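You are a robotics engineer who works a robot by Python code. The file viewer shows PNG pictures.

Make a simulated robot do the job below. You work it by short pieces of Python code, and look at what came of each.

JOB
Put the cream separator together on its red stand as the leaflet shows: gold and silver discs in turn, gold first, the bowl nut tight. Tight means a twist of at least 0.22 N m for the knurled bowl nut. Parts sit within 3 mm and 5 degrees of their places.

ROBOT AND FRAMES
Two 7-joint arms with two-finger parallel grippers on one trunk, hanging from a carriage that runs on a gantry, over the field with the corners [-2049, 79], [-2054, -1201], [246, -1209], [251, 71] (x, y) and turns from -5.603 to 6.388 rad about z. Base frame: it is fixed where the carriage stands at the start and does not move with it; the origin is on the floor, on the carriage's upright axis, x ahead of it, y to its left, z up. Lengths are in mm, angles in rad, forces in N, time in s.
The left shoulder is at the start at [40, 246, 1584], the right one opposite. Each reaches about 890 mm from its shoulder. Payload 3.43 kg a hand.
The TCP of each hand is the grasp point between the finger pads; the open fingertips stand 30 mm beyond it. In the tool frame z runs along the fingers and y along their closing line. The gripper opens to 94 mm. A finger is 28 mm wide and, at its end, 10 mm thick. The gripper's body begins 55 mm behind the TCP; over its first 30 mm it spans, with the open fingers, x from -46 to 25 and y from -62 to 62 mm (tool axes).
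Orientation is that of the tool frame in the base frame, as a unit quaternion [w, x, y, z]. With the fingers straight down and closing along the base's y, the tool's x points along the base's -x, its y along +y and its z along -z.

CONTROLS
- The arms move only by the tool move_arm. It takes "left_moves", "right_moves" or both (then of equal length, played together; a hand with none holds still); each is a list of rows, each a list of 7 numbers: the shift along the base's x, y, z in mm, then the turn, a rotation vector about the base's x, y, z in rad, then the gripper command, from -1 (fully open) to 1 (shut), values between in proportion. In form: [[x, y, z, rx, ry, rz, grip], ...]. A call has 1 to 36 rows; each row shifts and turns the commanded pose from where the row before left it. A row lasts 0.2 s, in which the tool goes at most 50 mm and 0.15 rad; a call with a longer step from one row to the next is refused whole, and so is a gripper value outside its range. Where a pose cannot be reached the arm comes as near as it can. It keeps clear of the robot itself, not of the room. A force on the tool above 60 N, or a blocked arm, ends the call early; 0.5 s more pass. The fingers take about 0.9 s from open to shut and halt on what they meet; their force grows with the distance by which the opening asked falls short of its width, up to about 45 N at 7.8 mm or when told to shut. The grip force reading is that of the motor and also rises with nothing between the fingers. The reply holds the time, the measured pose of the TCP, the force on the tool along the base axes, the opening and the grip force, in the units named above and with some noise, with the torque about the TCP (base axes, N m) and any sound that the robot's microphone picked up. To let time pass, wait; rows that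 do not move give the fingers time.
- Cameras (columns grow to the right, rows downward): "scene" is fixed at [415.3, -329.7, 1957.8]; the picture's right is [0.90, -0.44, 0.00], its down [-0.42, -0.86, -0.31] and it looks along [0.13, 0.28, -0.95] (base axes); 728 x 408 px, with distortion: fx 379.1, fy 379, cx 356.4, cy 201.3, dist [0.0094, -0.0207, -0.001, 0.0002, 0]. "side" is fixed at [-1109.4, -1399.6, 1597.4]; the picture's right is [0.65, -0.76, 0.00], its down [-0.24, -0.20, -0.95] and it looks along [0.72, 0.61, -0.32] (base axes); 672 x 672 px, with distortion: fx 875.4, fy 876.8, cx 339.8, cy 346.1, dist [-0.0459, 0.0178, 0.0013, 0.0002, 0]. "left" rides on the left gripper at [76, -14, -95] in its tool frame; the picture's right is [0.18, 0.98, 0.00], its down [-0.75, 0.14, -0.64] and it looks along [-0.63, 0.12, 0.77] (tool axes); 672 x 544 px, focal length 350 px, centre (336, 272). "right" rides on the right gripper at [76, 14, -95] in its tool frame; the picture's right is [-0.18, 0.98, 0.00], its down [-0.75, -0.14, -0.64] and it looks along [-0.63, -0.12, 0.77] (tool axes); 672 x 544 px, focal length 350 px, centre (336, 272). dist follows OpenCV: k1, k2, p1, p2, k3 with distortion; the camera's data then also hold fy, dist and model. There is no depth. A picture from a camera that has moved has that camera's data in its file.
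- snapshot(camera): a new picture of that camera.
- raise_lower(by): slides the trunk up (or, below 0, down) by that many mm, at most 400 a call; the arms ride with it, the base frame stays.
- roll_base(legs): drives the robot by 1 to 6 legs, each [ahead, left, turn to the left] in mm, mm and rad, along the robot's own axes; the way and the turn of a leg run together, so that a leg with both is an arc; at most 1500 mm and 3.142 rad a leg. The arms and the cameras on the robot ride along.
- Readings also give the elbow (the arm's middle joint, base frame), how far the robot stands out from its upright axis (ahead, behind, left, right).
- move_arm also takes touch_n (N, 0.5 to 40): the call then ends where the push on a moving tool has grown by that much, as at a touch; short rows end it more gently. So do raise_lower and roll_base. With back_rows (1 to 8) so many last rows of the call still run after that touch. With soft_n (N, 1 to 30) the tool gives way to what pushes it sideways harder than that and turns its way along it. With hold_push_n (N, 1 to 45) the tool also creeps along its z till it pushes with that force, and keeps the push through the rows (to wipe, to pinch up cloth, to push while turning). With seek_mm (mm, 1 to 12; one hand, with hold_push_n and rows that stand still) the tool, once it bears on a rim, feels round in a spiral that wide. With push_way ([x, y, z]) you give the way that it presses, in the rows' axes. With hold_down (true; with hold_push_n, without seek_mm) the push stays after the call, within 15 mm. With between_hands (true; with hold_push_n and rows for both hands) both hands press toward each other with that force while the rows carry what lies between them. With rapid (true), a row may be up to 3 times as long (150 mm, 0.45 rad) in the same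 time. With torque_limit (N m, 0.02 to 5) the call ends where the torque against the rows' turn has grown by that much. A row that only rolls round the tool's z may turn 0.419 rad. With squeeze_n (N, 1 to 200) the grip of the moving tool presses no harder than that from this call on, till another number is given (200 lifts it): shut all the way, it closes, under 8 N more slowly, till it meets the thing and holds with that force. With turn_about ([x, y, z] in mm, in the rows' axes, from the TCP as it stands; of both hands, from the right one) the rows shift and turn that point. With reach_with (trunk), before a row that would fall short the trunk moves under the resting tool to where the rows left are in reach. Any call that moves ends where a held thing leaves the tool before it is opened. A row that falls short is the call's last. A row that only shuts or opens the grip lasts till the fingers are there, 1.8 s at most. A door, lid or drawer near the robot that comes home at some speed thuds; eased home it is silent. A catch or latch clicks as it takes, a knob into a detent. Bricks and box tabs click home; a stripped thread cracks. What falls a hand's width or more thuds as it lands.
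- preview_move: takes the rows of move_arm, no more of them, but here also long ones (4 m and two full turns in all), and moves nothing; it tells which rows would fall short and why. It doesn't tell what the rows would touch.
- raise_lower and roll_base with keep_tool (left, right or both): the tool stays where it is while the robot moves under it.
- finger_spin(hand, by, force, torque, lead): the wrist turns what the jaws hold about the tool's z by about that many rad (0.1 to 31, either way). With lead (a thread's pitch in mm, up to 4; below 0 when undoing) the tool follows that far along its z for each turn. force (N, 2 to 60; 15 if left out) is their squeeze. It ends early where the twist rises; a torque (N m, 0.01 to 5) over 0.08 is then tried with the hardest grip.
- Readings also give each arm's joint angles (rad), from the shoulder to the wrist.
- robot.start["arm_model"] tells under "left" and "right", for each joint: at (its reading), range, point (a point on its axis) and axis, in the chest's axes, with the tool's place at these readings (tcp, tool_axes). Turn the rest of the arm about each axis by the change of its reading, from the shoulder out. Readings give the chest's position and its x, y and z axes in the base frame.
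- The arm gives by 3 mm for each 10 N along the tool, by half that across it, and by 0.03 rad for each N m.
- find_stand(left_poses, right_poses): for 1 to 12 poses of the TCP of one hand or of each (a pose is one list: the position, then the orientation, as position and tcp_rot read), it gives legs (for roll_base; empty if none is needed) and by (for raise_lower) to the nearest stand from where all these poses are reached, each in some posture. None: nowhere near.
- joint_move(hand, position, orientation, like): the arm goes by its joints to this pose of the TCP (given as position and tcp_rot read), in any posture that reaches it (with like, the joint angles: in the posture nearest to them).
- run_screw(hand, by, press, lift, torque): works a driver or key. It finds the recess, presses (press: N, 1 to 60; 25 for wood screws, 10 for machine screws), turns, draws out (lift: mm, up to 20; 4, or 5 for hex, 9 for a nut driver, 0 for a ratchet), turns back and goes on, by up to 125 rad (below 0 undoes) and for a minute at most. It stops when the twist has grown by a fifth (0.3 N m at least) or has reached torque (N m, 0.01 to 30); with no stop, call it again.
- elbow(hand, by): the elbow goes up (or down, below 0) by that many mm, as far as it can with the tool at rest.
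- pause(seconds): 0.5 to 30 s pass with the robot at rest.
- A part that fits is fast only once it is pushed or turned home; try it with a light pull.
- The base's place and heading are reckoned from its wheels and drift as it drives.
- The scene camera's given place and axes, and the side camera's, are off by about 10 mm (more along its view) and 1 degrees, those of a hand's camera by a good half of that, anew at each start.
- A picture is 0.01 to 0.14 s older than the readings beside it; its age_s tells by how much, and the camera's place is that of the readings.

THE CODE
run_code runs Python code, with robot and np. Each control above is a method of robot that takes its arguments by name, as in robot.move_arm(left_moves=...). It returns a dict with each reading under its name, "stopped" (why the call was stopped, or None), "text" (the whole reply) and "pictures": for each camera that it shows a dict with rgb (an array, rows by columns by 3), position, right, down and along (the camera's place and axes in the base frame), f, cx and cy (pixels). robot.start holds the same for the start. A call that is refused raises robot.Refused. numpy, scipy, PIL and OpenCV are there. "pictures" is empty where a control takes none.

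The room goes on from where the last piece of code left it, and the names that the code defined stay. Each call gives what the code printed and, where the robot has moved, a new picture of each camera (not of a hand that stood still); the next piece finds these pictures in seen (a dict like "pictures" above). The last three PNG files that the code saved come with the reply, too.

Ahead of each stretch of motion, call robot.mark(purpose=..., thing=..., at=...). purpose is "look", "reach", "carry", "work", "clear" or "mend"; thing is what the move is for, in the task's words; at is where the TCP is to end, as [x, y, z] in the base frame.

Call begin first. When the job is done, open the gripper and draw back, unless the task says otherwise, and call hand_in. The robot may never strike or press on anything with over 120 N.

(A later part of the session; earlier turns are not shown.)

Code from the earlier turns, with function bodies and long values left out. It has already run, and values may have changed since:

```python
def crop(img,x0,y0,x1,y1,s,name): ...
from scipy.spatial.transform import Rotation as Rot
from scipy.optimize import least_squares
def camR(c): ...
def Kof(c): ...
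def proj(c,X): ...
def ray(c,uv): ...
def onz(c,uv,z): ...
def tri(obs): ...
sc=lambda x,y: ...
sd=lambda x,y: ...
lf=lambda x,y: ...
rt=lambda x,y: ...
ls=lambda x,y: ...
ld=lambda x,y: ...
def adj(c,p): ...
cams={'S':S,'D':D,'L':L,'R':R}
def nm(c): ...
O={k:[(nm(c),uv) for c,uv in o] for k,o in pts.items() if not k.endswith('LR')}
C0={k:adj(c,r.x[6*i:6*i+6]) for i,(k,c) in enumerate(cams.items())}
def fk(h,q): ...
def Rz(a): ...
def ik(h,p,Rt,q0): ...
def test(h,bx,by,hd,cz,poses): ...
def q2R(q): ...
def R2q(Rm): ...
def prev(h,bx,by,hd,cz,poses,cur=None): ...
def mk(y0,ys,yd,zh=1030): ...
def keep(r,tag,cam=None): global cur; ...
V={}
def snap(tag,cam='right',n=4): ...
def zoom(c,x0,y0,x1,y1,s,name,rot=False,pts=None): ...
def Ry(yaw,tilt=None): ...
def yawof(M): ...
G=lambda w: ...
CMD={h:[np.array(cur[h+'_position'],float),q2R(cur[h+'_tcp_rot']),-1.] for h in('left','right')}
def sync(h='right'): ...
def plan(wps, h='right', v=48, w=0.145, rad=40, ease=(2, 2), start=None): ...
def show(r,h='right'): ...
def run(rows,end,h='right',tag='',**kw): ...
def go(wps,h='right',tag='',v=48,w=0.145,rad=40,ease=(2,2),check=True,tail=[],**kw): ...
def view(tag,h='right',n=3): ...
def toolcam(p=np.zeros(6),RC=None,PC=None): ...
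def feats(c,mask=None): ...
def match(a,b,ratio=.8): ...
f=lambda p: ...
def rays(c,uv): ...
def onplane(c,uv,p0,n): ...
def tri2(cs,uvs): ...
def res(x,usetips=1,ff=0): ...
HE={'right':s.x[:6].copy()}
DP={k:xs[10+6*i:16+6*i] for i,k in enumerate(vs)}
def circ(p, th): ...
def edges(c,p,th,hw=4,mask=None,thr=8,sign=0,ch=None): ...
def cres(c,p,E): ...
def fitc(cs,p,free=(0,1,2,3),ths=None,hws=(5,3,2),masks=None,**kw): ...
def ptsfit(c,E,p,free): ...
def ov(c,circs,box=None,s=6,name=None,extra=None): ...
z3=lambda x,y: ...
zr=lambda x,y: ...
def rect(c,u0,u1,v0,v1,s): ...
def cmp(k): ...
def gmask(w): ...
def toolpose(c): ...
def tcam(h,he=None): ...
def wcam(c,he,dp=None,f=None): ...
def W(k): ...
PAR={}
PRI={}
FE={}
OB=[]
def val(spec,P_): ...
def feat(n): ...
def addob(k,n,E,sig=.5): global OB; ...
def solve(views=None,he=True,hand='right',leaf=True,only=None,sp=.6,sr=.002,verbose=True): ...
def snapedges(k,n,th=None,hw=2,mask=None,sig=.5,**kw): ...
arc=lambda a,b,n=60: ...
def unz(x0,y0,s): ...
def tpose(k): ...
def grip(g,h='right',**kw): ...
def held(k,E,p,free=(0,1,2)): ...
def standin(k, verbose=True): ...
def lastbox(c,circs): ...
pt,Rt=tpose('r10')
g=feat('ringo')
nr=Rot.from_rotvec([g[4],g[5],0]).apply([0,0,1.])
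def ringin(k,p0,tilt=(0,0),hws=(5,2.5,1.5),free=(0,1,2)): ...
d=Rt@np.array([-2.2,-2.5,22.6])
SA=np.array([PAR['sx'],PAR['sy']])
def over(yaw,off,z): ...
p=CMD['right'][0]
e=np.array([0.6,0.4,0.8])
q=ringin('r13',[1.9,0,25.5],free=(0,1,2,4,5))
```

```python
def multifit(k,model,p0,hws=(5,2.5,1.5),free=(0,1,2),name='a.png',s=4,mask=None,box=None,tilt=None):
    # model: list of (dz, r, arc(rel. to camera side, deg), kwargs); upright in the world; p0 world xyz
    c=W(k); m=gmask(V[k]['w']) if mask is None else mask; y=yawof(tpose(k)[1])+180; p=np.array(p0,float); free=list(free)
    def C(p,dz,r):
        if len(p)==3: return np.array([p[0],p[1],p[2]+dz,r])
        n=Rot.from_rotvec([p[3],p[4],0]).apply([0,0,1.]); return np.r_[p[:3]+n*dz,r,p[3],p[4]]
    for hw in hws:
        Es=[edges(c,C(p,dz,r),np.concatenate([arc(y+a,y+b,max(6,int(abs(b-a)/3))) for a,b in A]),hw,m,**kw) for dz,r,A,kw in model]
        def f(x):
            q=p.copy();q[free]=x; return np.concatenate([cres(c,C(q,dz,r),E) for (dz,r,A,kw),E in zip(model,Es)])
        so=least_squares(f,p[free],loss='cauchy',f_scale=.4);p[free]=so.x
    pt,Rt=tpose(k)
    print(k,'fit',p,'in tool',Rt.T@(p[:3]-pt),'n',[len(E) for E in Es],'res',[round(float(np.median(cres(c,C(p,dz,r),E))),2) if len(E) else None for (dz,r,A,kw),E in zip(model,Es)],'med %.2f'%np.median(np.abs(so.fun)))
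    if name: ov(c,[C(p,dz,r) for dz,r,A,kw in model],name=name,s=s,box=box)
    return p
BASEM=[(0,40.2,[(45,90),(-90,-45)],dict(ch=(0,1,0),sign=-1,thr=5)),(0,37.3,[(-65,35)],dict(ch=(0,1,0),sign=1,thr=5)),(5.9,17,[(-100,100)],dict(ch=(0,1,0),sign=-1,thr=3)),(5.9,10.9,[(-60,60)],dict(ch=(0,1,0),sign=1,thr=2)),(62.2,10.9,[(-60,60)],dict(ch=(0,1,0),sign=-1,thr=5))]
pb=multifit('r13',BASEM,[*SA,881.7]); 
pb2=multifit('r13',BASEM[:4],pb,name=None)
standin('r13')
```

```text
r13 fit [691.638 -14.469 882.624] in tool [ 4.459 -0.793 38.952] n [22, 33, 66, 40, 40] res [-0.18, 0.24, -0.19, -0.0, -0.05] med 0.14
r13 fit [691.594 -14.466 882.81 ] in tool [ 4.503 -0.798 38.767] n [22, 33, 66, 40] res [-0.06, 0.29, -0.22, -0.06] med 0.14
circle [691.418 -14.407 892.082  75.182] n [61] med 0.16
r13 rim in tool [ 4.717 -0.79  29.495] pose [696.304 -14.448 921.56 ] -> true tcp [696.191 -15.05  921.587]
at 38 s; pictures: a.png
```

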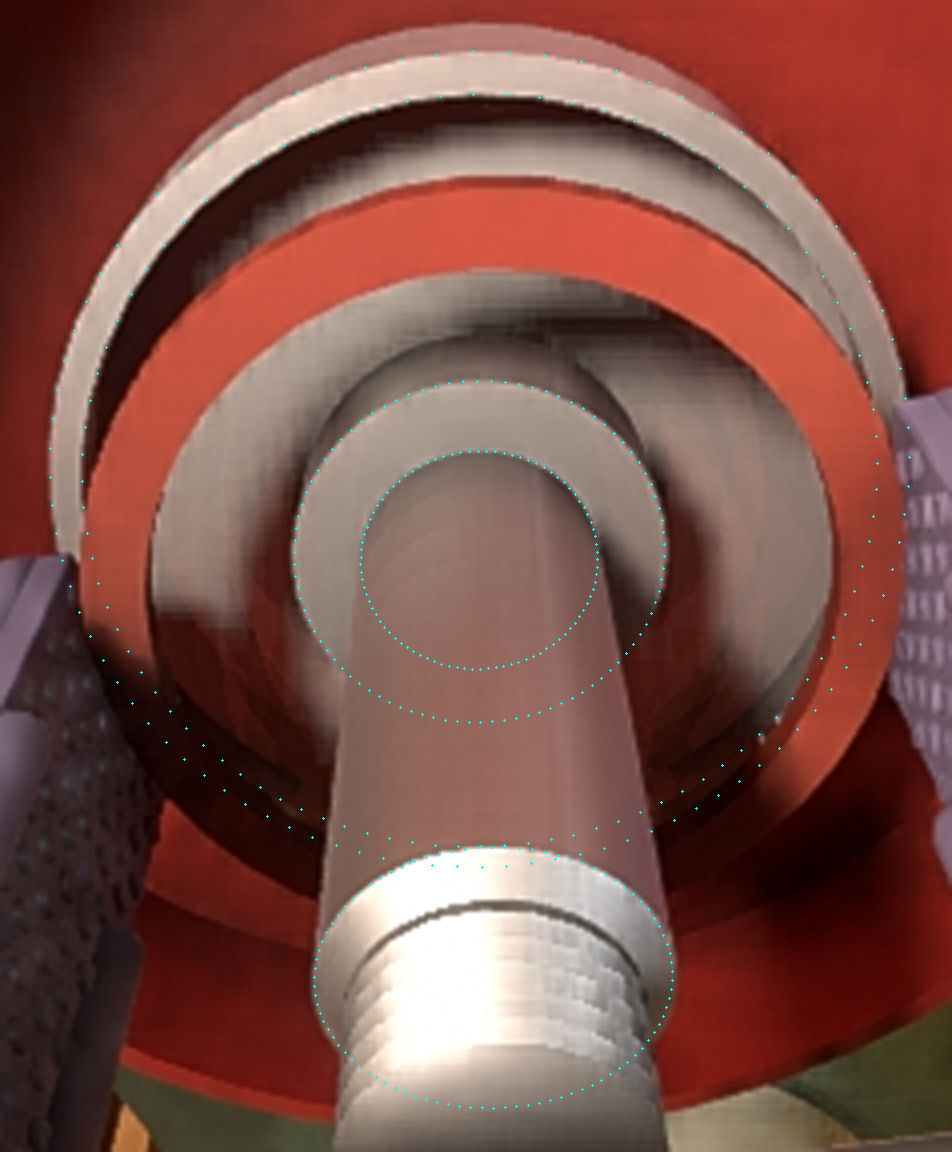

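```python
pt,Rt=tpose('r13'); d=Rt@np.array([1.9,-0.45,0]); d[2]=0; p=CMD['right'][0]
go([(p+d+[0,0,-3],None),(p+d+[0,0,-7.6],None)],v=4,rad=1,ease=(0,1)); view('r14'); cmp('r14')
pb=multifit('r14',BASEM,pb); q=ringin('r14',[1.9,0,25.5]); standin('r14'); zoom(V['r14'],210,60,490,330,4.5,'b.png')
```

```text
t 38.5 stop None | p [692.5, -15.0, 915.6] yaw -10.6 z [-0.002, 0.0, -1.0] F [-1.2, -2.4, 6.4] T [-0.06, 0.01, 0.03] w 71.2 gf 8.7 chest z 1471.9
   >> right joints allow a turn about the tool's z of: [4.538, -6.109]
r14 cam-pose [692.601 -14.59  915.167] cmd-cam [-0.741 -0.249  0.033] read-cam [-0.101 -0.41   0.433] rot cmd-cam [-0.053 -1.469  8.91 ] rot read-cam [ 0.123  0.522 -0.773]
r14 fit [690.994 -14.931 882.107] in tool [ 1.47  -0.622 33.062] n [16, 33, 65, 40, 39] res [-0.18, 0.19, -0.12, -0.05, 0.01] med 0.13
r14 ring in tool [ 1.989 -0.314 25.276 36.3    0.     0.   ] 43 81 0.17828983187252515
circle [690.696 -14.994 891.443  75.182] n [61] med 0.15
r14 rim in tool [ 1.765 -0.74  23.726] pose [692.601 -14.59  915.167] -> true tcp [693.21  -14.604 915.832]
at 39 s; pictures: scene, right, side, a.png, b.png
```

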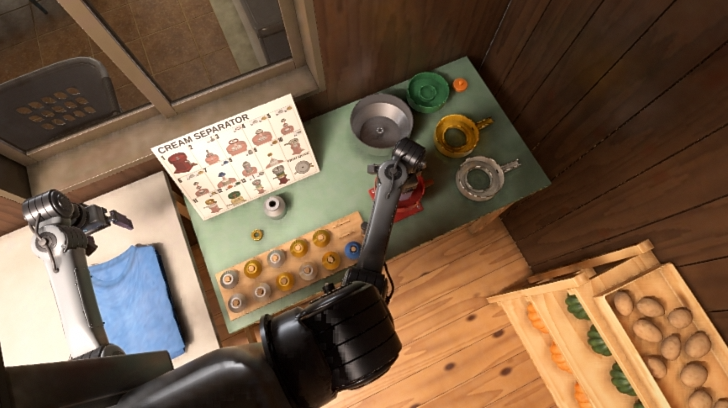

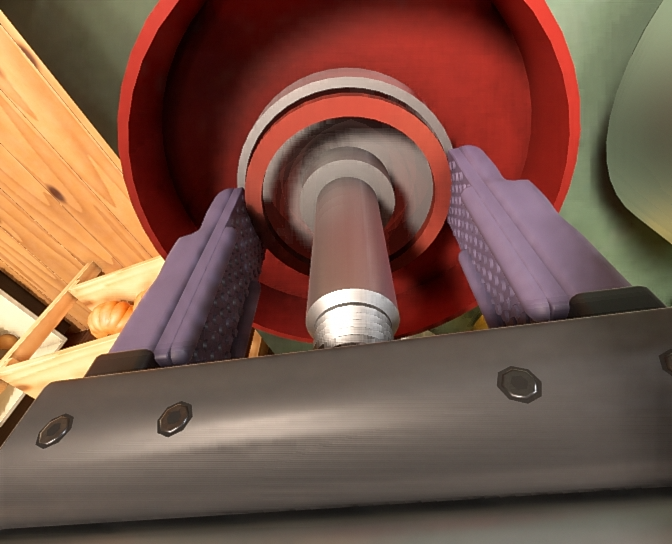

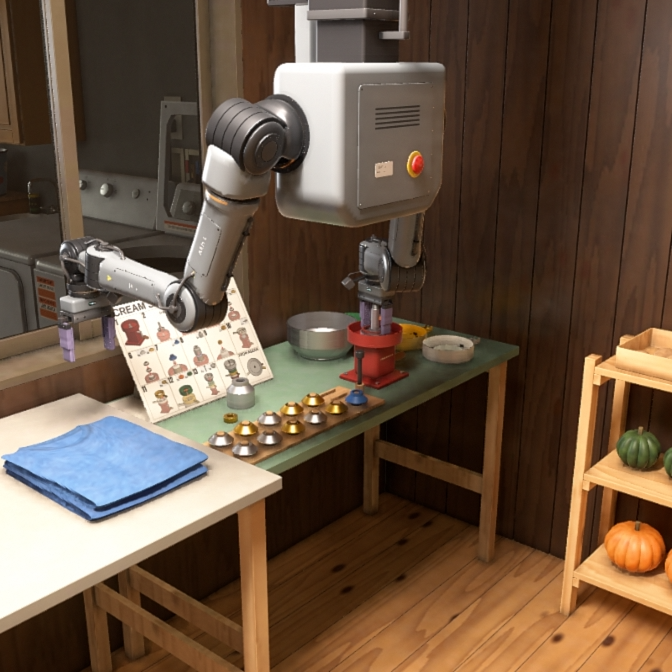

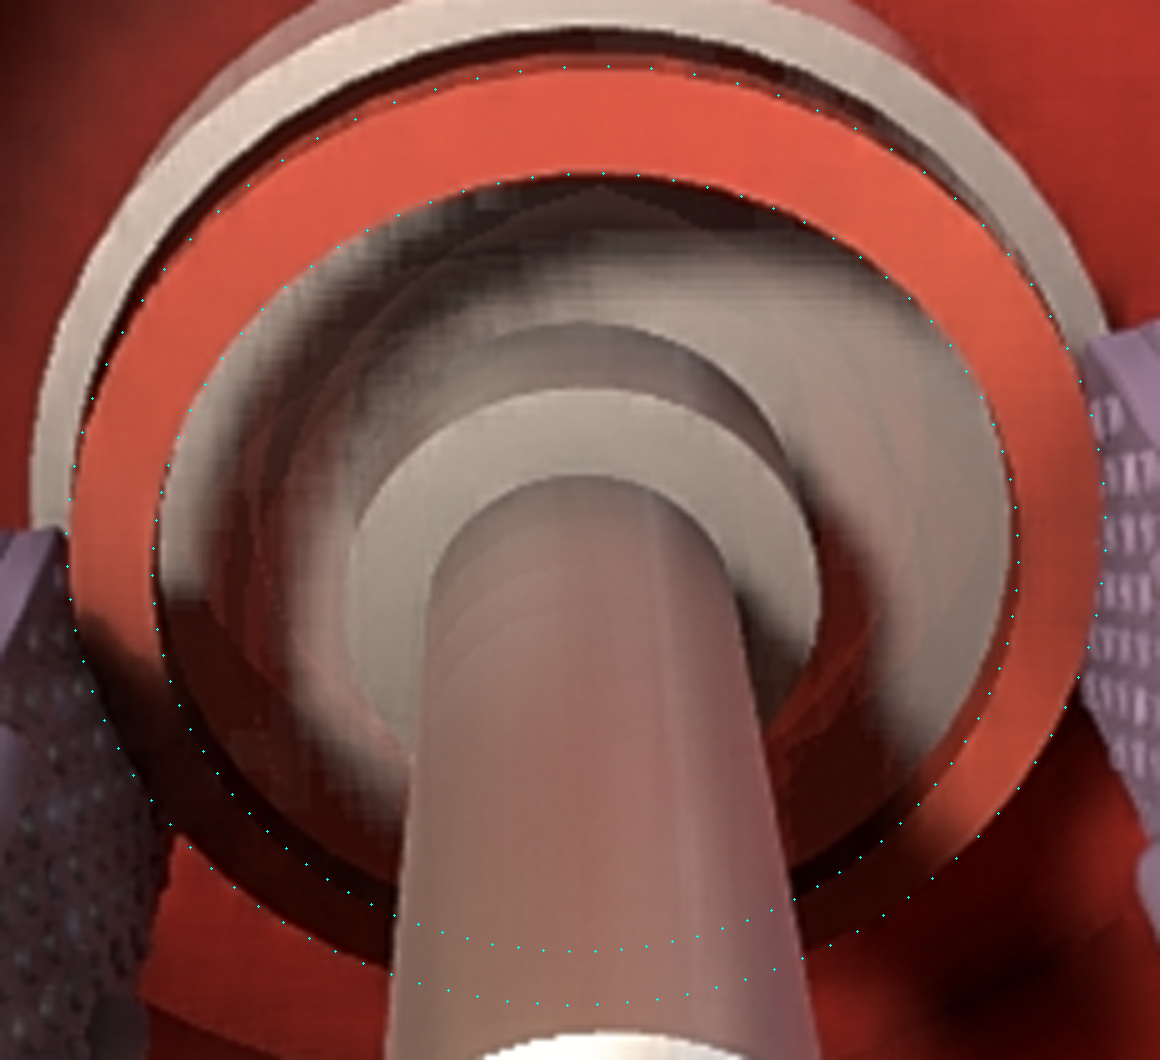

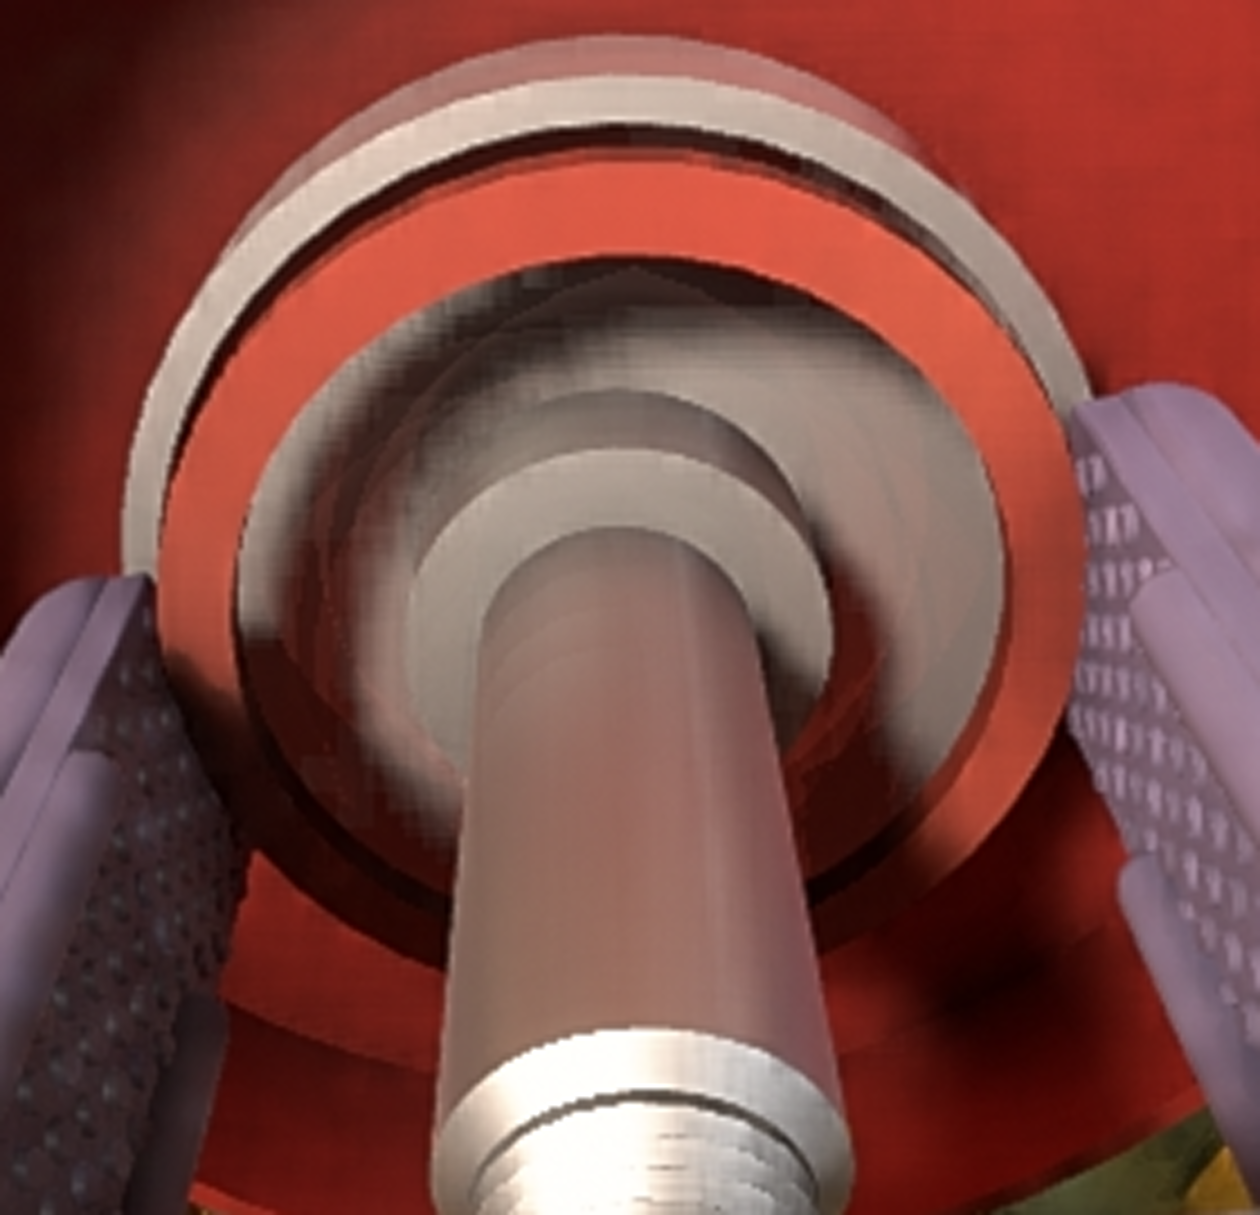

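```python
grip(G(80)); view('r15'); zoom(V['r15'],210,60,490,330,4.5,'b.png'); q=ringin('r15',[1.5,-0.5,35],free=(0,1,2,4,5))
```

```text
t 39.7 stop None | p [692.4, -15.0, 915.5] yaw -10.6 z [-0.002, -0.002, -1.0] F [0.2, 0.5, 0.1] T [-0.03, 0.0, 0.01] w 80.0 gf 0.2 chest z 1471.8
   >> right joints allow a turn about the tool's z of: [4.538, -6.109]
r15 ring in tool [ 1.736 -0.157 33.83  36.3   -0.001 -0.008] 76 91 0.2055135239033821
at 40 s; pictures: scene, right, side, b.png, a.png
```

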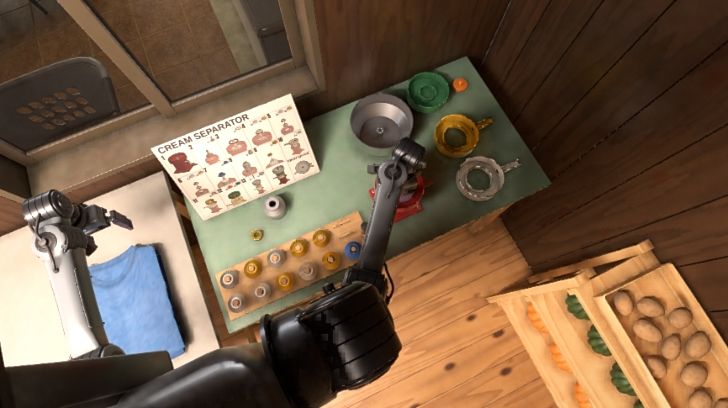

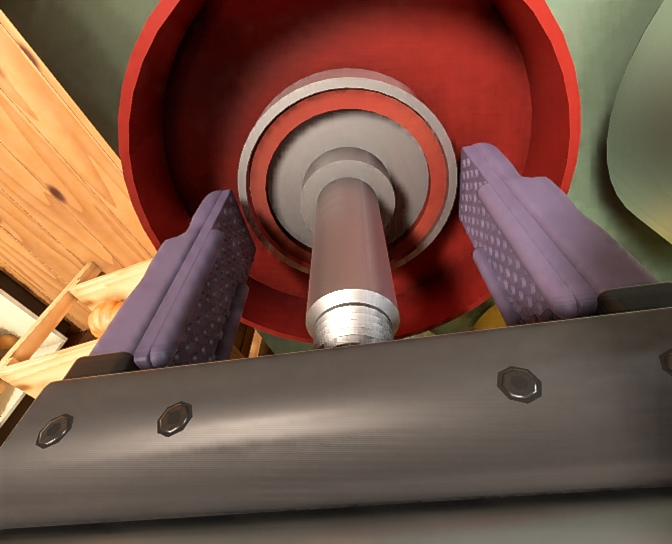

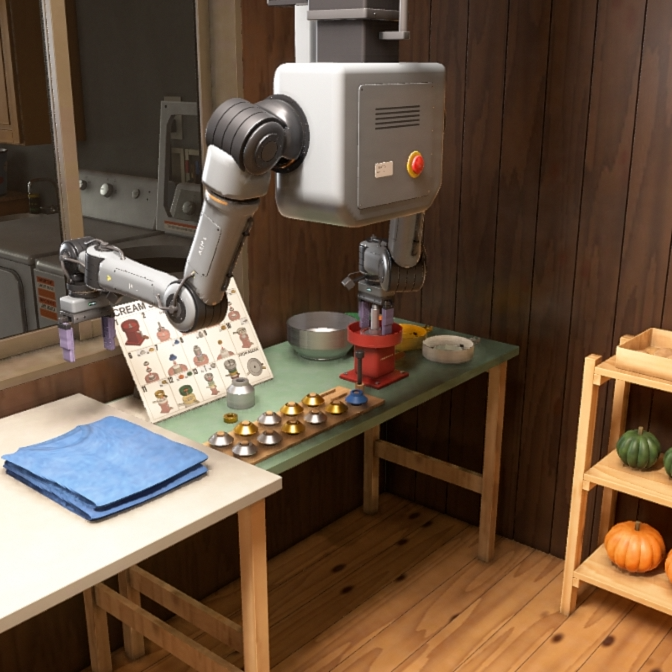

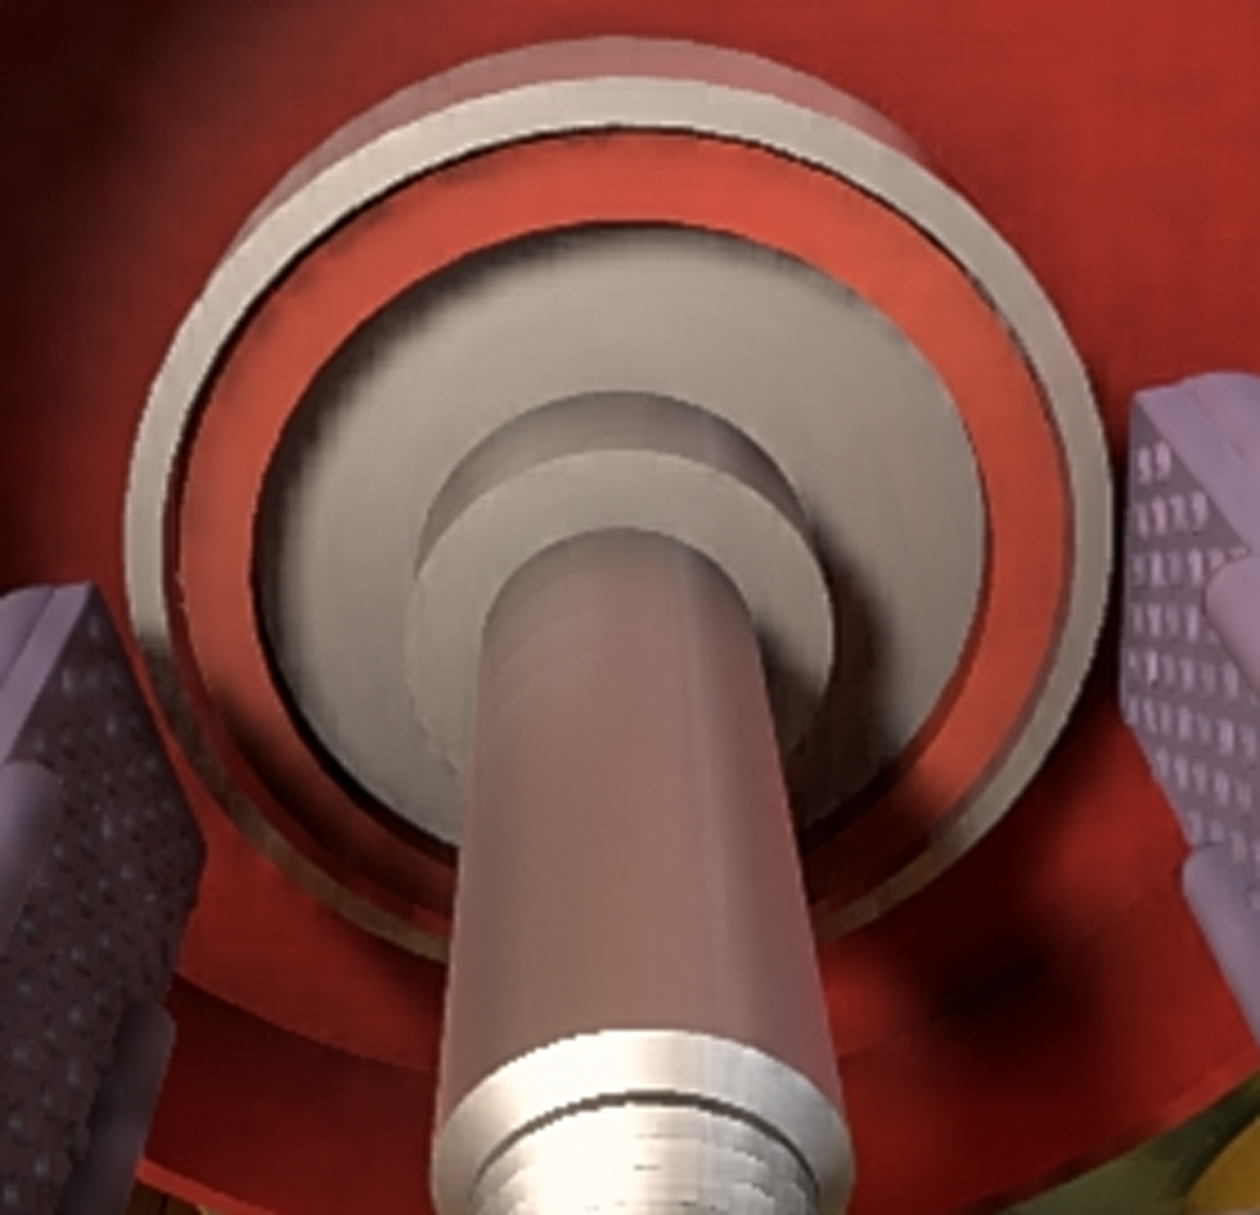

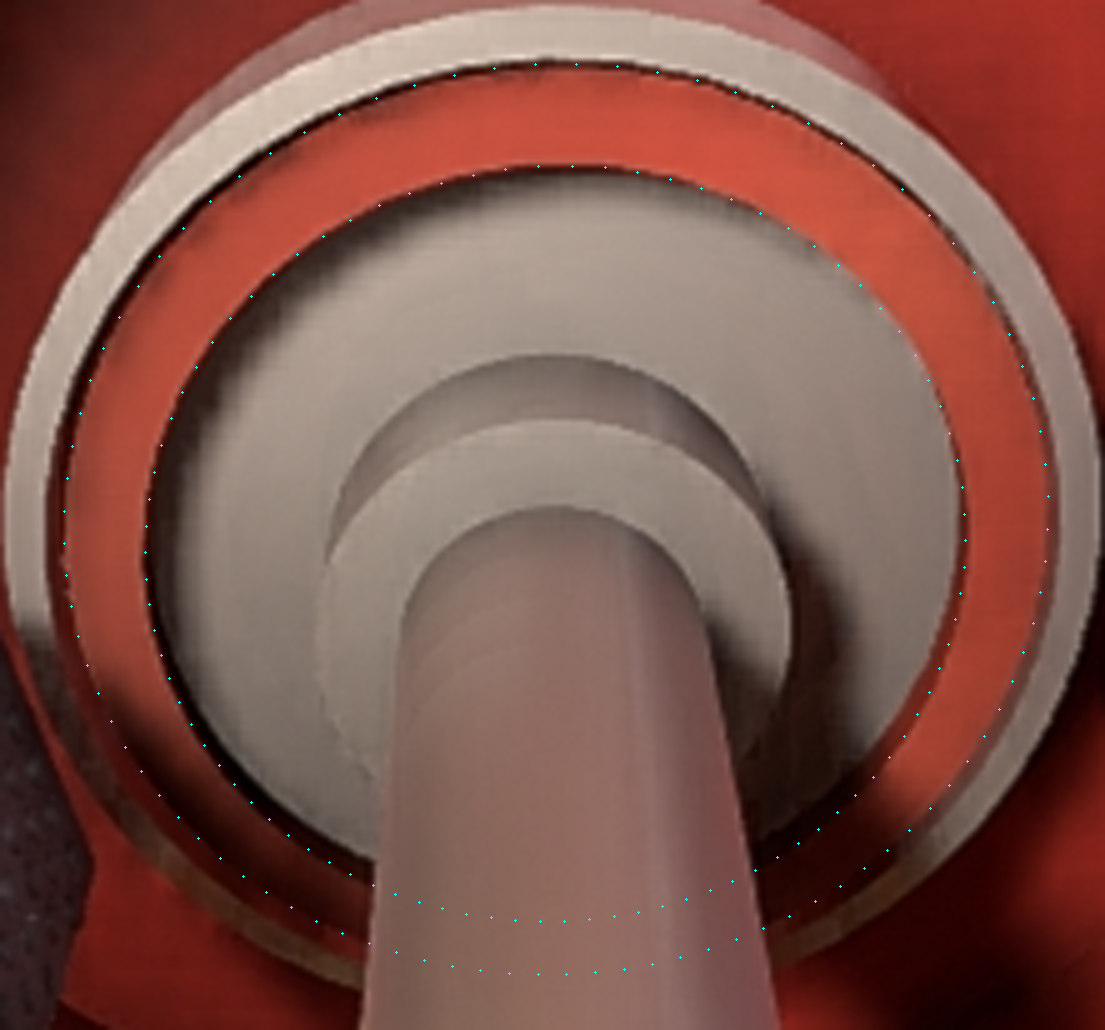

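```python
known={'bolt1':feat('bolt1'),'bolt2':feat('bolt2'),'spin':feat('stip'),'BR':feat('lc'),'tube':np.array([PAR['bx'],PAR['by'],PAR['bz']+75])}
O2={k:list(v) for k,v in O.items()}
for j,(uvS,uvD) in {'B2':((206,873),(229,552)),'B3':((299,830),(335,508)),'B4':((391,790),(434,466)),'F2':((238,967),(336,593)),'F3':((335,923),(442,545)),'F4':((429,880),(542,499)),'F5':((521,838),(639,455))}.items():
    O2[j]=[('S',sc(*uvS)),('D',sd(*uvD))]
keys=list(O2); X0=np.array([tri([(C0[c],uv) for c,uv in O2[k]])[0] for k in keys])
def res2(x):
    cs={k:adj(c,x[6*i:6*i+6]) for i,(k,c) in enumerate(cams.items())}
    X=x[24:].reshape(-1,3); r=[]
    for j,k in enumerate(keys):
        for c,uv in O2[k]: r+=list((proj(cs[c],X[j])[0]-uv)/0.5)
        if k in known: r+=list((X[j]-known[k])/1.0)
    for i,k in enumerate(cams): r+=list(x[6*i:6*i+3]/15)+list(x[6*i+3:6*i+6]/(0.015 if k in 'SD' else 0.008))
    return np.array(r)
r=least_squares(res2,np.r_[np.zeros(24),X0.ravel()],loss='soft_l1')
print(r.x[:24].reshape(4,6)*[1,1,1,57.3,57.3,57.3])
XP=dict(zip(keys,r.x[24:].reshape(-1,3)))
for k in keys: print(k,XP[k].round(1))
C1={k:adj(c,r.x[6*i:6*i+6]) for i,(k,c) in enumerate(cams.items())}
for y in (30,45):
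    rows,_=plan([((692,-15,1015),Ry(y)),((430,-40,1000),None),((105,-35,840),None),((105,-35,790),None),((105,-115,790),None)],v=140,w=.4); print(y,robot.preview_move(right_moves=rows)['text'])
```

```text
[[  4.764  -7.407  11.879   0.68    0.655   0.937]
 [-13.789  -2.385   4.889  -0.212  -0.002  -0.579]
 [ -7.279  -5.533  -4.388  -0.083   0.002  -0.35 ]
 [ 13.666  -6.461  -7.28   -0.043   0.176  -0.141]]
bolt1 [635.6 -70.8 763.3]
bolt2 [635.8  41.4 763.7]
spin [689.1 -14.7 895.3]
boardc [561.8   1.5 754.5]
tabc [1200.2 -187.6  747.6]
tabc2 [1207.3  393.   745.4]
tube [470.3  99.  835.5]
hood [316.5 127.3 815.2]
nut [226.5  68.9 763. ]
plug [545.8 -78.5 875. ]
float [1109.2  283.4  774.9]
d1 [100.5 -32.4 787.6]
d5 [413.6 -34.9 786.3]
blue [ 490.9 -114.7  790.5]
boardf [ 561.5 -151.5  753.5]
plate1 [623.4 -84.1 753.9]
plate2 [623.4  54.2 753.8]
TL [  82.6  343.6 1013.5]
TR [ 504.   341.  1013.9]
BR [503.4 190.2 750.6]
BL [ 82.6 192.  754.8]
tank [752.8 228.9 782.6]
B2 [178.6 -33.8 787.2]
B3 [256.9 -33.5 786.7]
B4 [334.1 -34.1 786.7]
F2 [ 176.7 -112.2  787.5]
F3 [ 255.9 -112.3  787.6]
F4 [ 334.2 -112.6  788.4]
F5 [ 412.6 -113.9  789.8]
30 every row is in reach
45 every row is in reach
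at 40 s; pictures: scene, side
```

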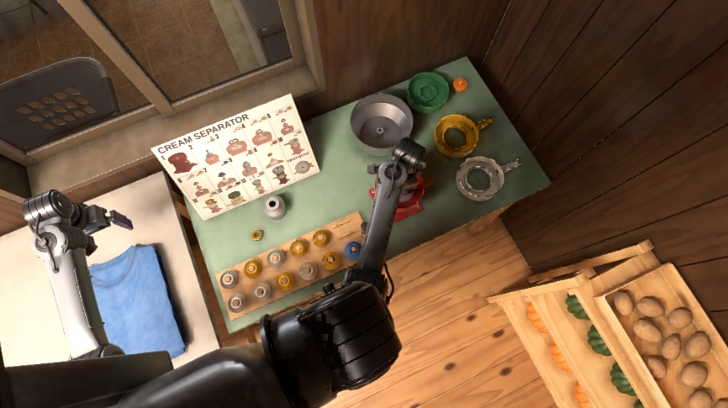

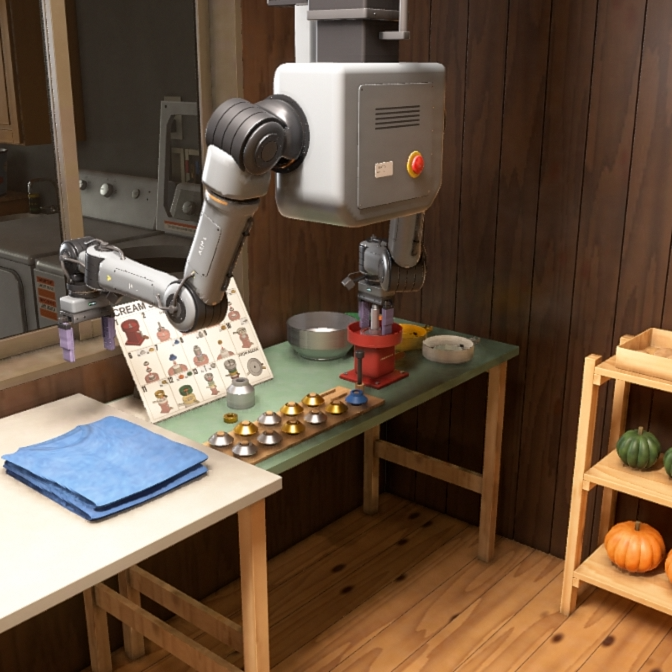

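```python
robot.mark(purpose='reach',thing='gold disc 1',at=[413.6,-34.9,835])
p=CMD['right'][0]
go([((p[0],p[1],1010),None,G(80)),((560,-25,1000),Ry(20)),((413.6,-34.9,915),Ry(45)),((413.6,-34.9,835),None)],rad=[25,60,50],ease=(1,3)); view('r16'); cmp('r16')
zoom(V['r16'],240,30,450,240,6,'a.png')
```

```text
t 42.8 stop None | p [413.6, -34.6, 834.6] yaw 45.0 z [-0.001, -0.003, -1.0] F [-0.1, 0.1, 0.5] T [-0.01, 0.02, -0.01] w 80.0 gf 0.1 chest z 1471.8
   >> right joints allow a turn about the tool's z of: [1.222, -6.283]
r16 cam-pose [412.842 -34.672 833.705] cmd-cam [ 0.758 -0.228  1.295] read-cam [0.758 0.072 0.895] rot cmd-cam [ 2.61  -1.134 -0.74 ] rot read-cam [-0.003 -0.052 -0.248]
at 43 s; pictures: scene, right, side, a.png
```

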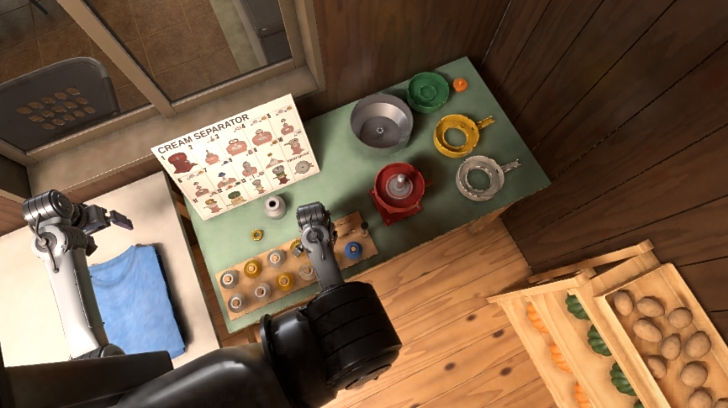

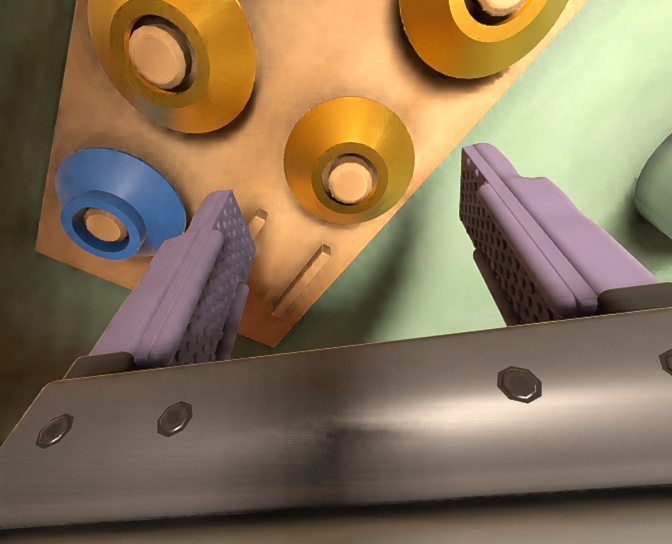

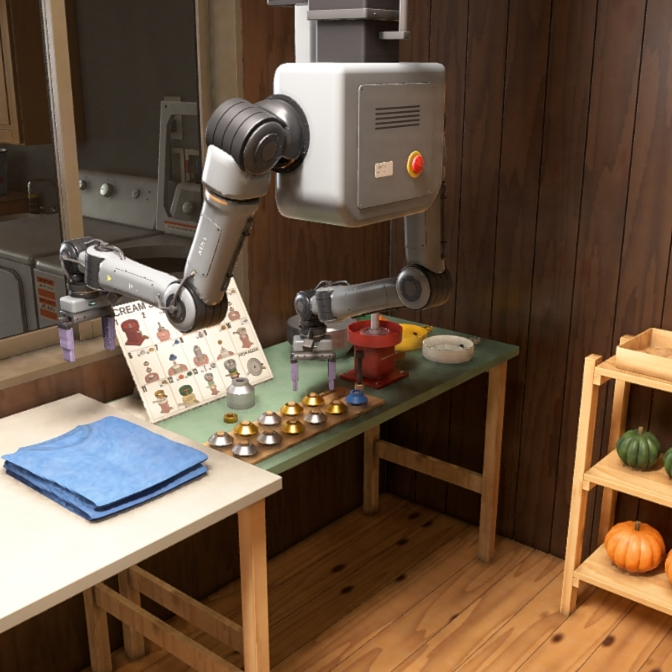

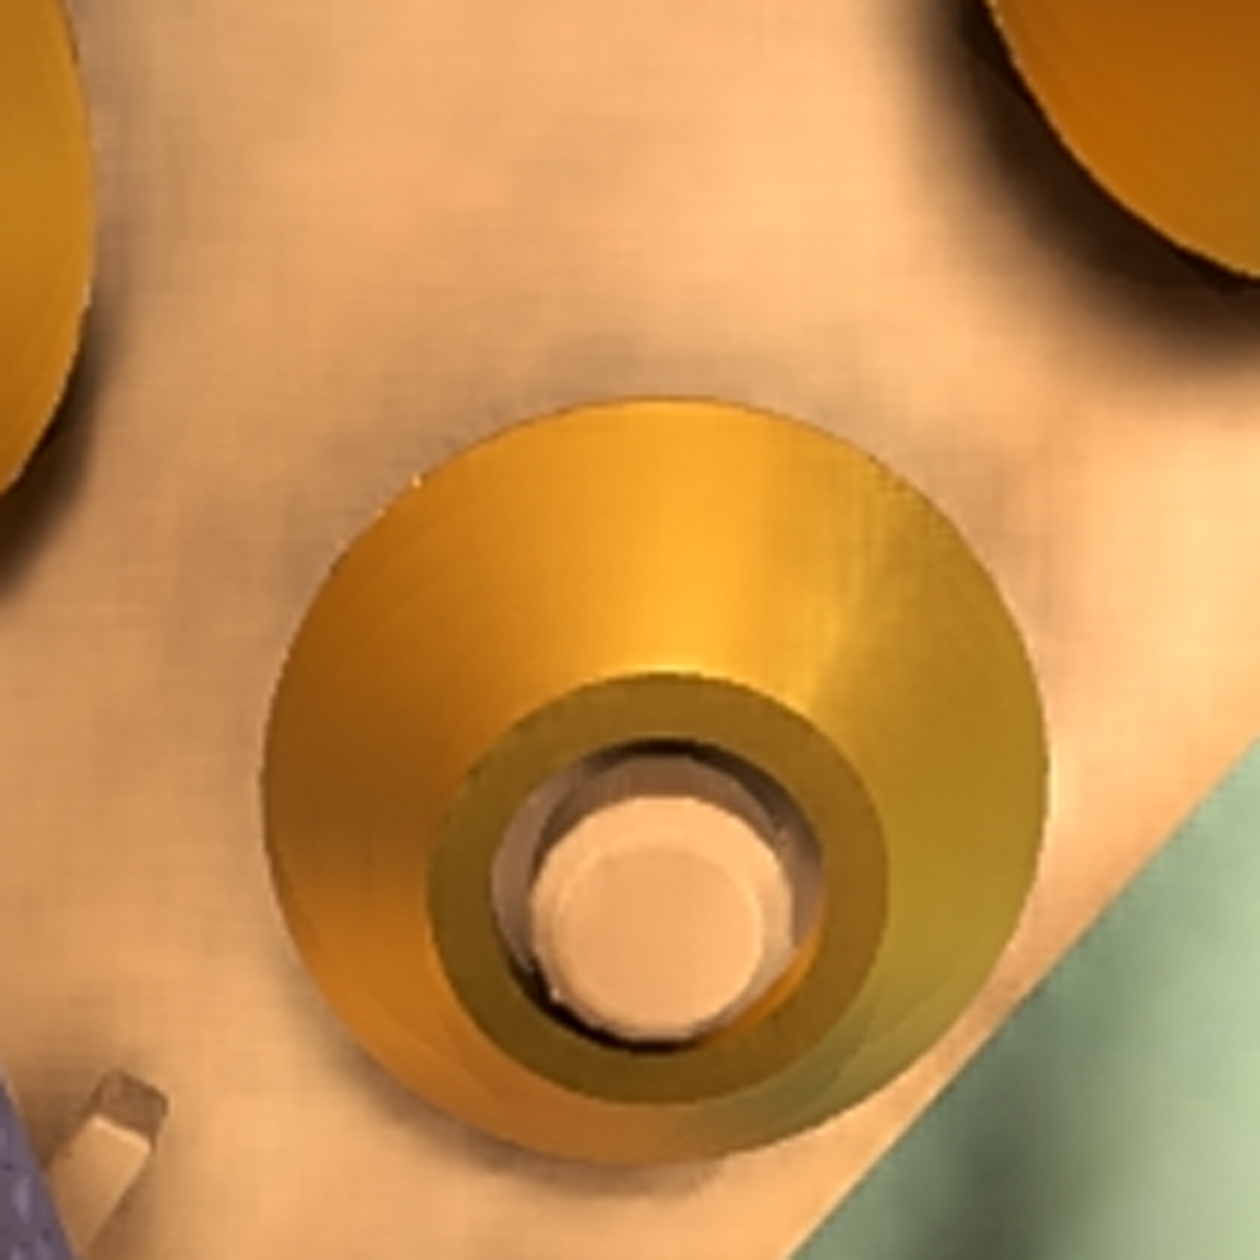

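```python
print(cur['right_elbow'],cur['right_joint angles'])
PAR.update(dz0=766,dr0=30,dz1=782,dr1=16.5,dr2=12,B5x=413.6,B5y=-35,B4x=335,B4y=-34,F5x=413,F5y=-114,bcx=561.8,bcy=1.5,bcz=754.5)
for d_ in('B5','B4','F5'):
    FE[d_+'o']=(d_+'x',d_+'y','dz0','dr0'); FE[d_+'t']=(d_+'x',d_+'y','dz1','dr1'); FE[d_+'h']=(d_+'x',d_+'y','dz1','dr2')
FE['bc']=('bcx','bcy','bcz'); PRI.update(B5x=(413.6,3),B5y=(-34.9,3),B4x=(334.5,2),F5y=(-113.5,2))
u=unz(240,30,6)
addob('r16','B5o',u((665,399),(261,780),(640,1166),(1050,780),(390,505),(940,505),(370,1050),(930,1055)))
addob('r16','B5t',u((665,672),(428,890),(650,1106),(889,880),(490,745),(830,735),(490,1040)))
addob('r16','B5h',u((660,739),(491,890),(655,1053),(826,890),(540,785),(780,780)))
addob('r16','B4o',u((985,0),(1070,160),(1250,280))+[(467,78.5),(520,60),(563,12)]); addob('r16','F5o',u((70,0),(94,200),(60,400),(0,495))+[(193,132.5),(140,110),(100,60),(88.5,10)])
addob('r16','bc',[(276,348)]); addob('r10','bc',[(171,181)]); addob('r11','bc',[(153,196)]); addob('r3','bc',[(121,83)]); addob('r4','bc',[(15,121)])
solve(verbose=1,views=['r16','r10','r3','r4','r1','r2'])
for n_ in('B5o','B4o','F5o'): print(snapedges('r16',n_,hw=2.5,ch=(1,0,-1.5),sign=-1,thr=4))
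print(snapedges('r16','B5t',hw=1.5),snapedges('r16','B5h',hw=1.5))
solve(verbose=1)
ov(W('r16'),[feat(n) for n in('B5o','B5t','B5h','B4o','B4t','F5o','F5t','F5h')],name='a.png',s=3)
pt,Rt=tpose('r16'); print(Rt.T@(feat('B5o')[:3]-pt))
```

```text
[386.9, -378.9, 1132.5] [-0.222, -0.045, 0.07, 1.574, 0.127, -1.351, 0.602]
B4x=334.3(1.1) B4y=-34.6(1.8) B5x=412.9(1.8) B5y=-35.0(1.7) F5x=412.0(1.8) F5y=-113.8(1.4) b2x=634.7(1.1) b2y=41.7(1.0) b2z=764.9(1.3) bcx=561.1(0.8) bcy=4.5(0.9) bcz=754.4(1.3) bri=37.2(0.2) bro=40.1(0.2) bx=470.4(0.5) by=99.5(0.6) bz=761.0(1.3) dr0=29.4(0.9) dr1=16.1(0.5) dr2=11.8(0.4) dz0=767.7(5.1) dz1=780.7(4.7) gri=30.2(0.2) gro=36.1(0.2) gtx=-0.147(0.01) gty=-0.207(0.01) gx=612.5(0.9) gy=54.6(0.9) gz=761.5(1.2) hr=17.0(0.1) hz0=755.5(1.4) hz1=766.9(1.3) lcx=503.6(0.9) lcy=191.0(1.3) lcz=751.1(1.8) lf0=-0.006(0.00) lf1=1.048(0.00) lf2=-5.7(1.3) shz=822.9(1.2) tr=10.9(0.1)
HE [-12.576  -6.554   9.773] [0.131 0.153 0.278] [0.492 0.5   0.773]
  dp r1 [ 0.   0.2 -0.1 -1.   0.3 -0.6]
  dp r10 [-0.6  0.7  0.4 -0.5  0.5  1.2]
  dp r16 [-0.1 -1.2 -0.9 -3.4  0.5 -1. ]
  dp r2 [ 0.3 -0.2  0.1 -0.3  0.6 -0.4]
  dp r3 [ 0.8 -0.5 -0.1  1.  -0.2  0. ]
  dp r4 [-0.2  1.2  0.3  1.5 -0.9  0.4]
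120
52
70
114 103
B4x=334.0(1.1) B4y=-34.4(1.8) B5x=412.7(1.8) B5y=-34.9(1.6) F5x=412.4(1.8) F5y=-113.6(1.4) b1x=634.5(0.8) b1y=-70.1(0.7) b2x=634.2(1.0) b2y=41.6(0.7) b2z=764.7(1.1) bcx=560.5(0.6) bcy=4.5(0.7) bcz=754.1(1.1) bri=37.2(0.2) bro=40.1(0.2) bx=470.0(0.5) by=99.5(0.5) bz=760.9(1.2) cr=13.9(0.2) cz=868.8(1.8) dr0=29.3(0.9) dr1=16.1(0.5) dr2=11.7(0.4) dz0=767.3(5.1) dz1=780.7(4.7) gri=30.2(0.2) gro=36.0(0.2) gtx=-0.147(0.01) gty=-0.206(0.01) gx=612.0(0.8) gy=54.5(0.6) gz=761.3(1.1) hr=17.0(0.1) hz0=755.4(1.3) hz1=766.8(1.2) lcx=503.1(0.8) lcy=190.7(1.0) lcz=751.2(1.5) lf0=-0.006(0.00) lf1=1.048(0.00) lf2=-5.6(1.2) sfz=865.8(1.8) shz=822.9(1.0) sri=71.9(0.6) sro=75.1(0.6) stz=895.4(1.7) sx=691.2(0.9) sy=-14.8(0.5) sz=892.2(1.6) tr=10.9(0.1)
HE [-12.714  -6.631   9.871] [0.056 0.19  0.307] [0.42  0.437 0.674]
  dp r1 [ 0.1  0.2 -0.1 -0.8  0.2 -0.6]
  dp r10 [-1.1  0.6  0.2 -0.6  0.7  1.1]
  dp r11 [ 0.3 -0.1  0.2 -0.2 -0.   0.2]
  dp r16 [-0.1 -1.2 -1.  -0.9  2.3 -0.9]
  dp r2 [ 0.2 -0.2  0.1 -0.1  0.5 -0.4]
  dp r3 [ 0.7 -0.6 -0.2  0.8 -0.3  0.1]
  dp r4 [-0.6  1.2  0.2  1.1 -1.4  0.4]
  dp r5 [ 0.1 -0.2 -0.2  0.  -0.1 -0.5]
  dp r6 [-0.   0.3  0.1  0.5  0.2 -0. ]
  dp r7 [ 0.   0.   0.1 -0.6  0.1 -0. ]
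[-0.985  0.665 65.418]
at 43 s; pictures: a.png
```

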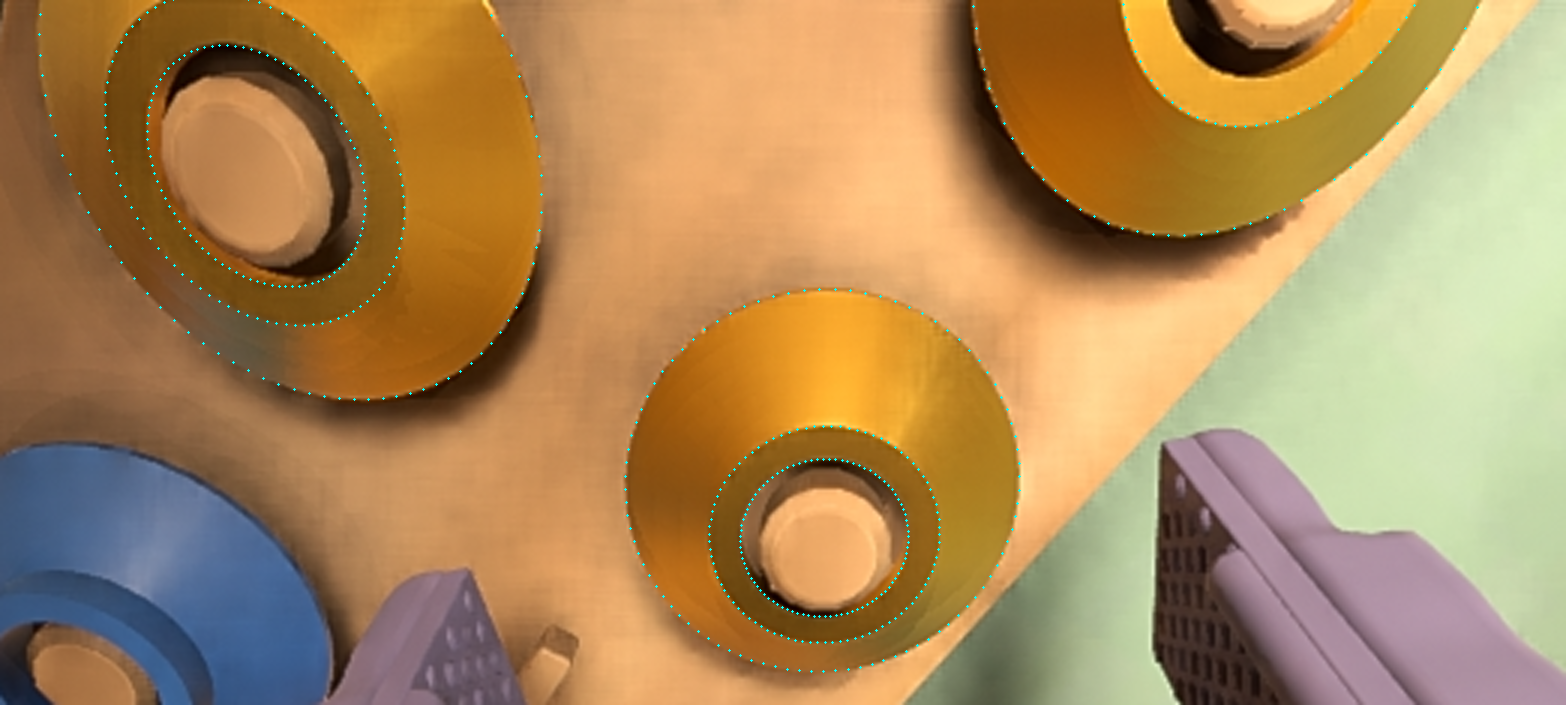

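```python
OB=[o for o in OB if o[1]!='bc']; 
for k in('r11','r16'): DP.pop(k,None)
solve(verbose=0); print(feat('B5o'),HE)
q=feat('B5o')
robot.mark(purpose='reach',thing='gold disc 1',at=[q[0],q[1],795.5])
go([((q[0]+.3,q[1],796.3),None,G(72))],v=16,ease=(1,2)); view('r17'); cmp('r17')
for hw in (8,4): 
    qq,E=fitc([W('r17')],feat('B5o'),free=(0,1,2),masks=[gmask(72)],ch=(1,0,-1.5),sign=-1,thr=4,hws=(hw,3,2))
addob('r17','B5o',E[0]); solve(verbose=0,views=['r16','r17'],he=False,leaf=False)
print(snapedges('r17','B5t',hw=2),snapedges('r17','B5h',hw=2)); solve(views=['r16','r17'],he=False,leaf=False,verbose=2)
pt,Rt=tpose('r17'); print(Rt.T@(feat('B5o')[:3]-pt))
ov(W('r17'),[feat(n) for n in('B5o','B5t','B5h')],name='a.png',s=6)
```

```text
[413.264 -33.589 767.449  29.464] {'right': array([-12.745,  -6.55 ,   9.75 ,   0.001,   0.004,   0.006])}
t 44.8 stop None | p [415.2, -33.4, 794.5] yaw 44.9 z [-0.0, -0.004, -1.0] F [0.0, 0.2, 0.6] T [-0.05, 0.0, -0.05] w 75.3 gf 0.0 chest z 1471.8
   >> right joints allow a turn about the tool's z of: [0.873, -6.283]
r17 cam-pose [415.087 -32.784 794.701] cmd-cam [-1.523 -0.806  1.599] read-cam [ 0.113 -0.616 -0.201] rot cmd-cam [4.135 0.38  1.04 ] rot read-cam [-0.326  0.696 -0.316]
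circle [413.518 -33.425 768.12   29.464] n [103] med 0.28
circle [413.518 -33.425 768.12   29.464] n [103] med 0.28
120 107
    r16 B5o 120 mean -0.00 rms 0.29
    r16 B4o 52 mean 0.05 rms 0.55
    r16 F5o 70 mean 0.01 rms 0.55
    r16 B5t 114 mean 0.02 rms 0.14
    r16 B5h 103 mean -0.05 rms 0.26
    r17 B5o 103 mean -0.06 rms 0.55
    r17 B5t 120 mean -0.04 rms 0.20
    r17 B5h 107 mean 0.12 rms 0.59
B4x=334.4(0.7) B4y=-33.4(0.9) B5x=412.8(1.0) B5y=-33.9(0.9) F5x=412.5(1.1) F5y=-112.3(0.9) dr0=29.2(0.6) dr1=16.0(0.3) dr2=11.6(0.2) dz0=769.2(2.6) dz1=782.4(2.3)
  dp r16 [ 0.1 -0.   0.1 -0.2  0.6 -0. ]
  dp r17 [-0.1 -0.1 -0.1  0.   1.6  0. ]
[ 2.25   0.872 25.428]
at 45 s; pictures: scene, right, side, a.png
```

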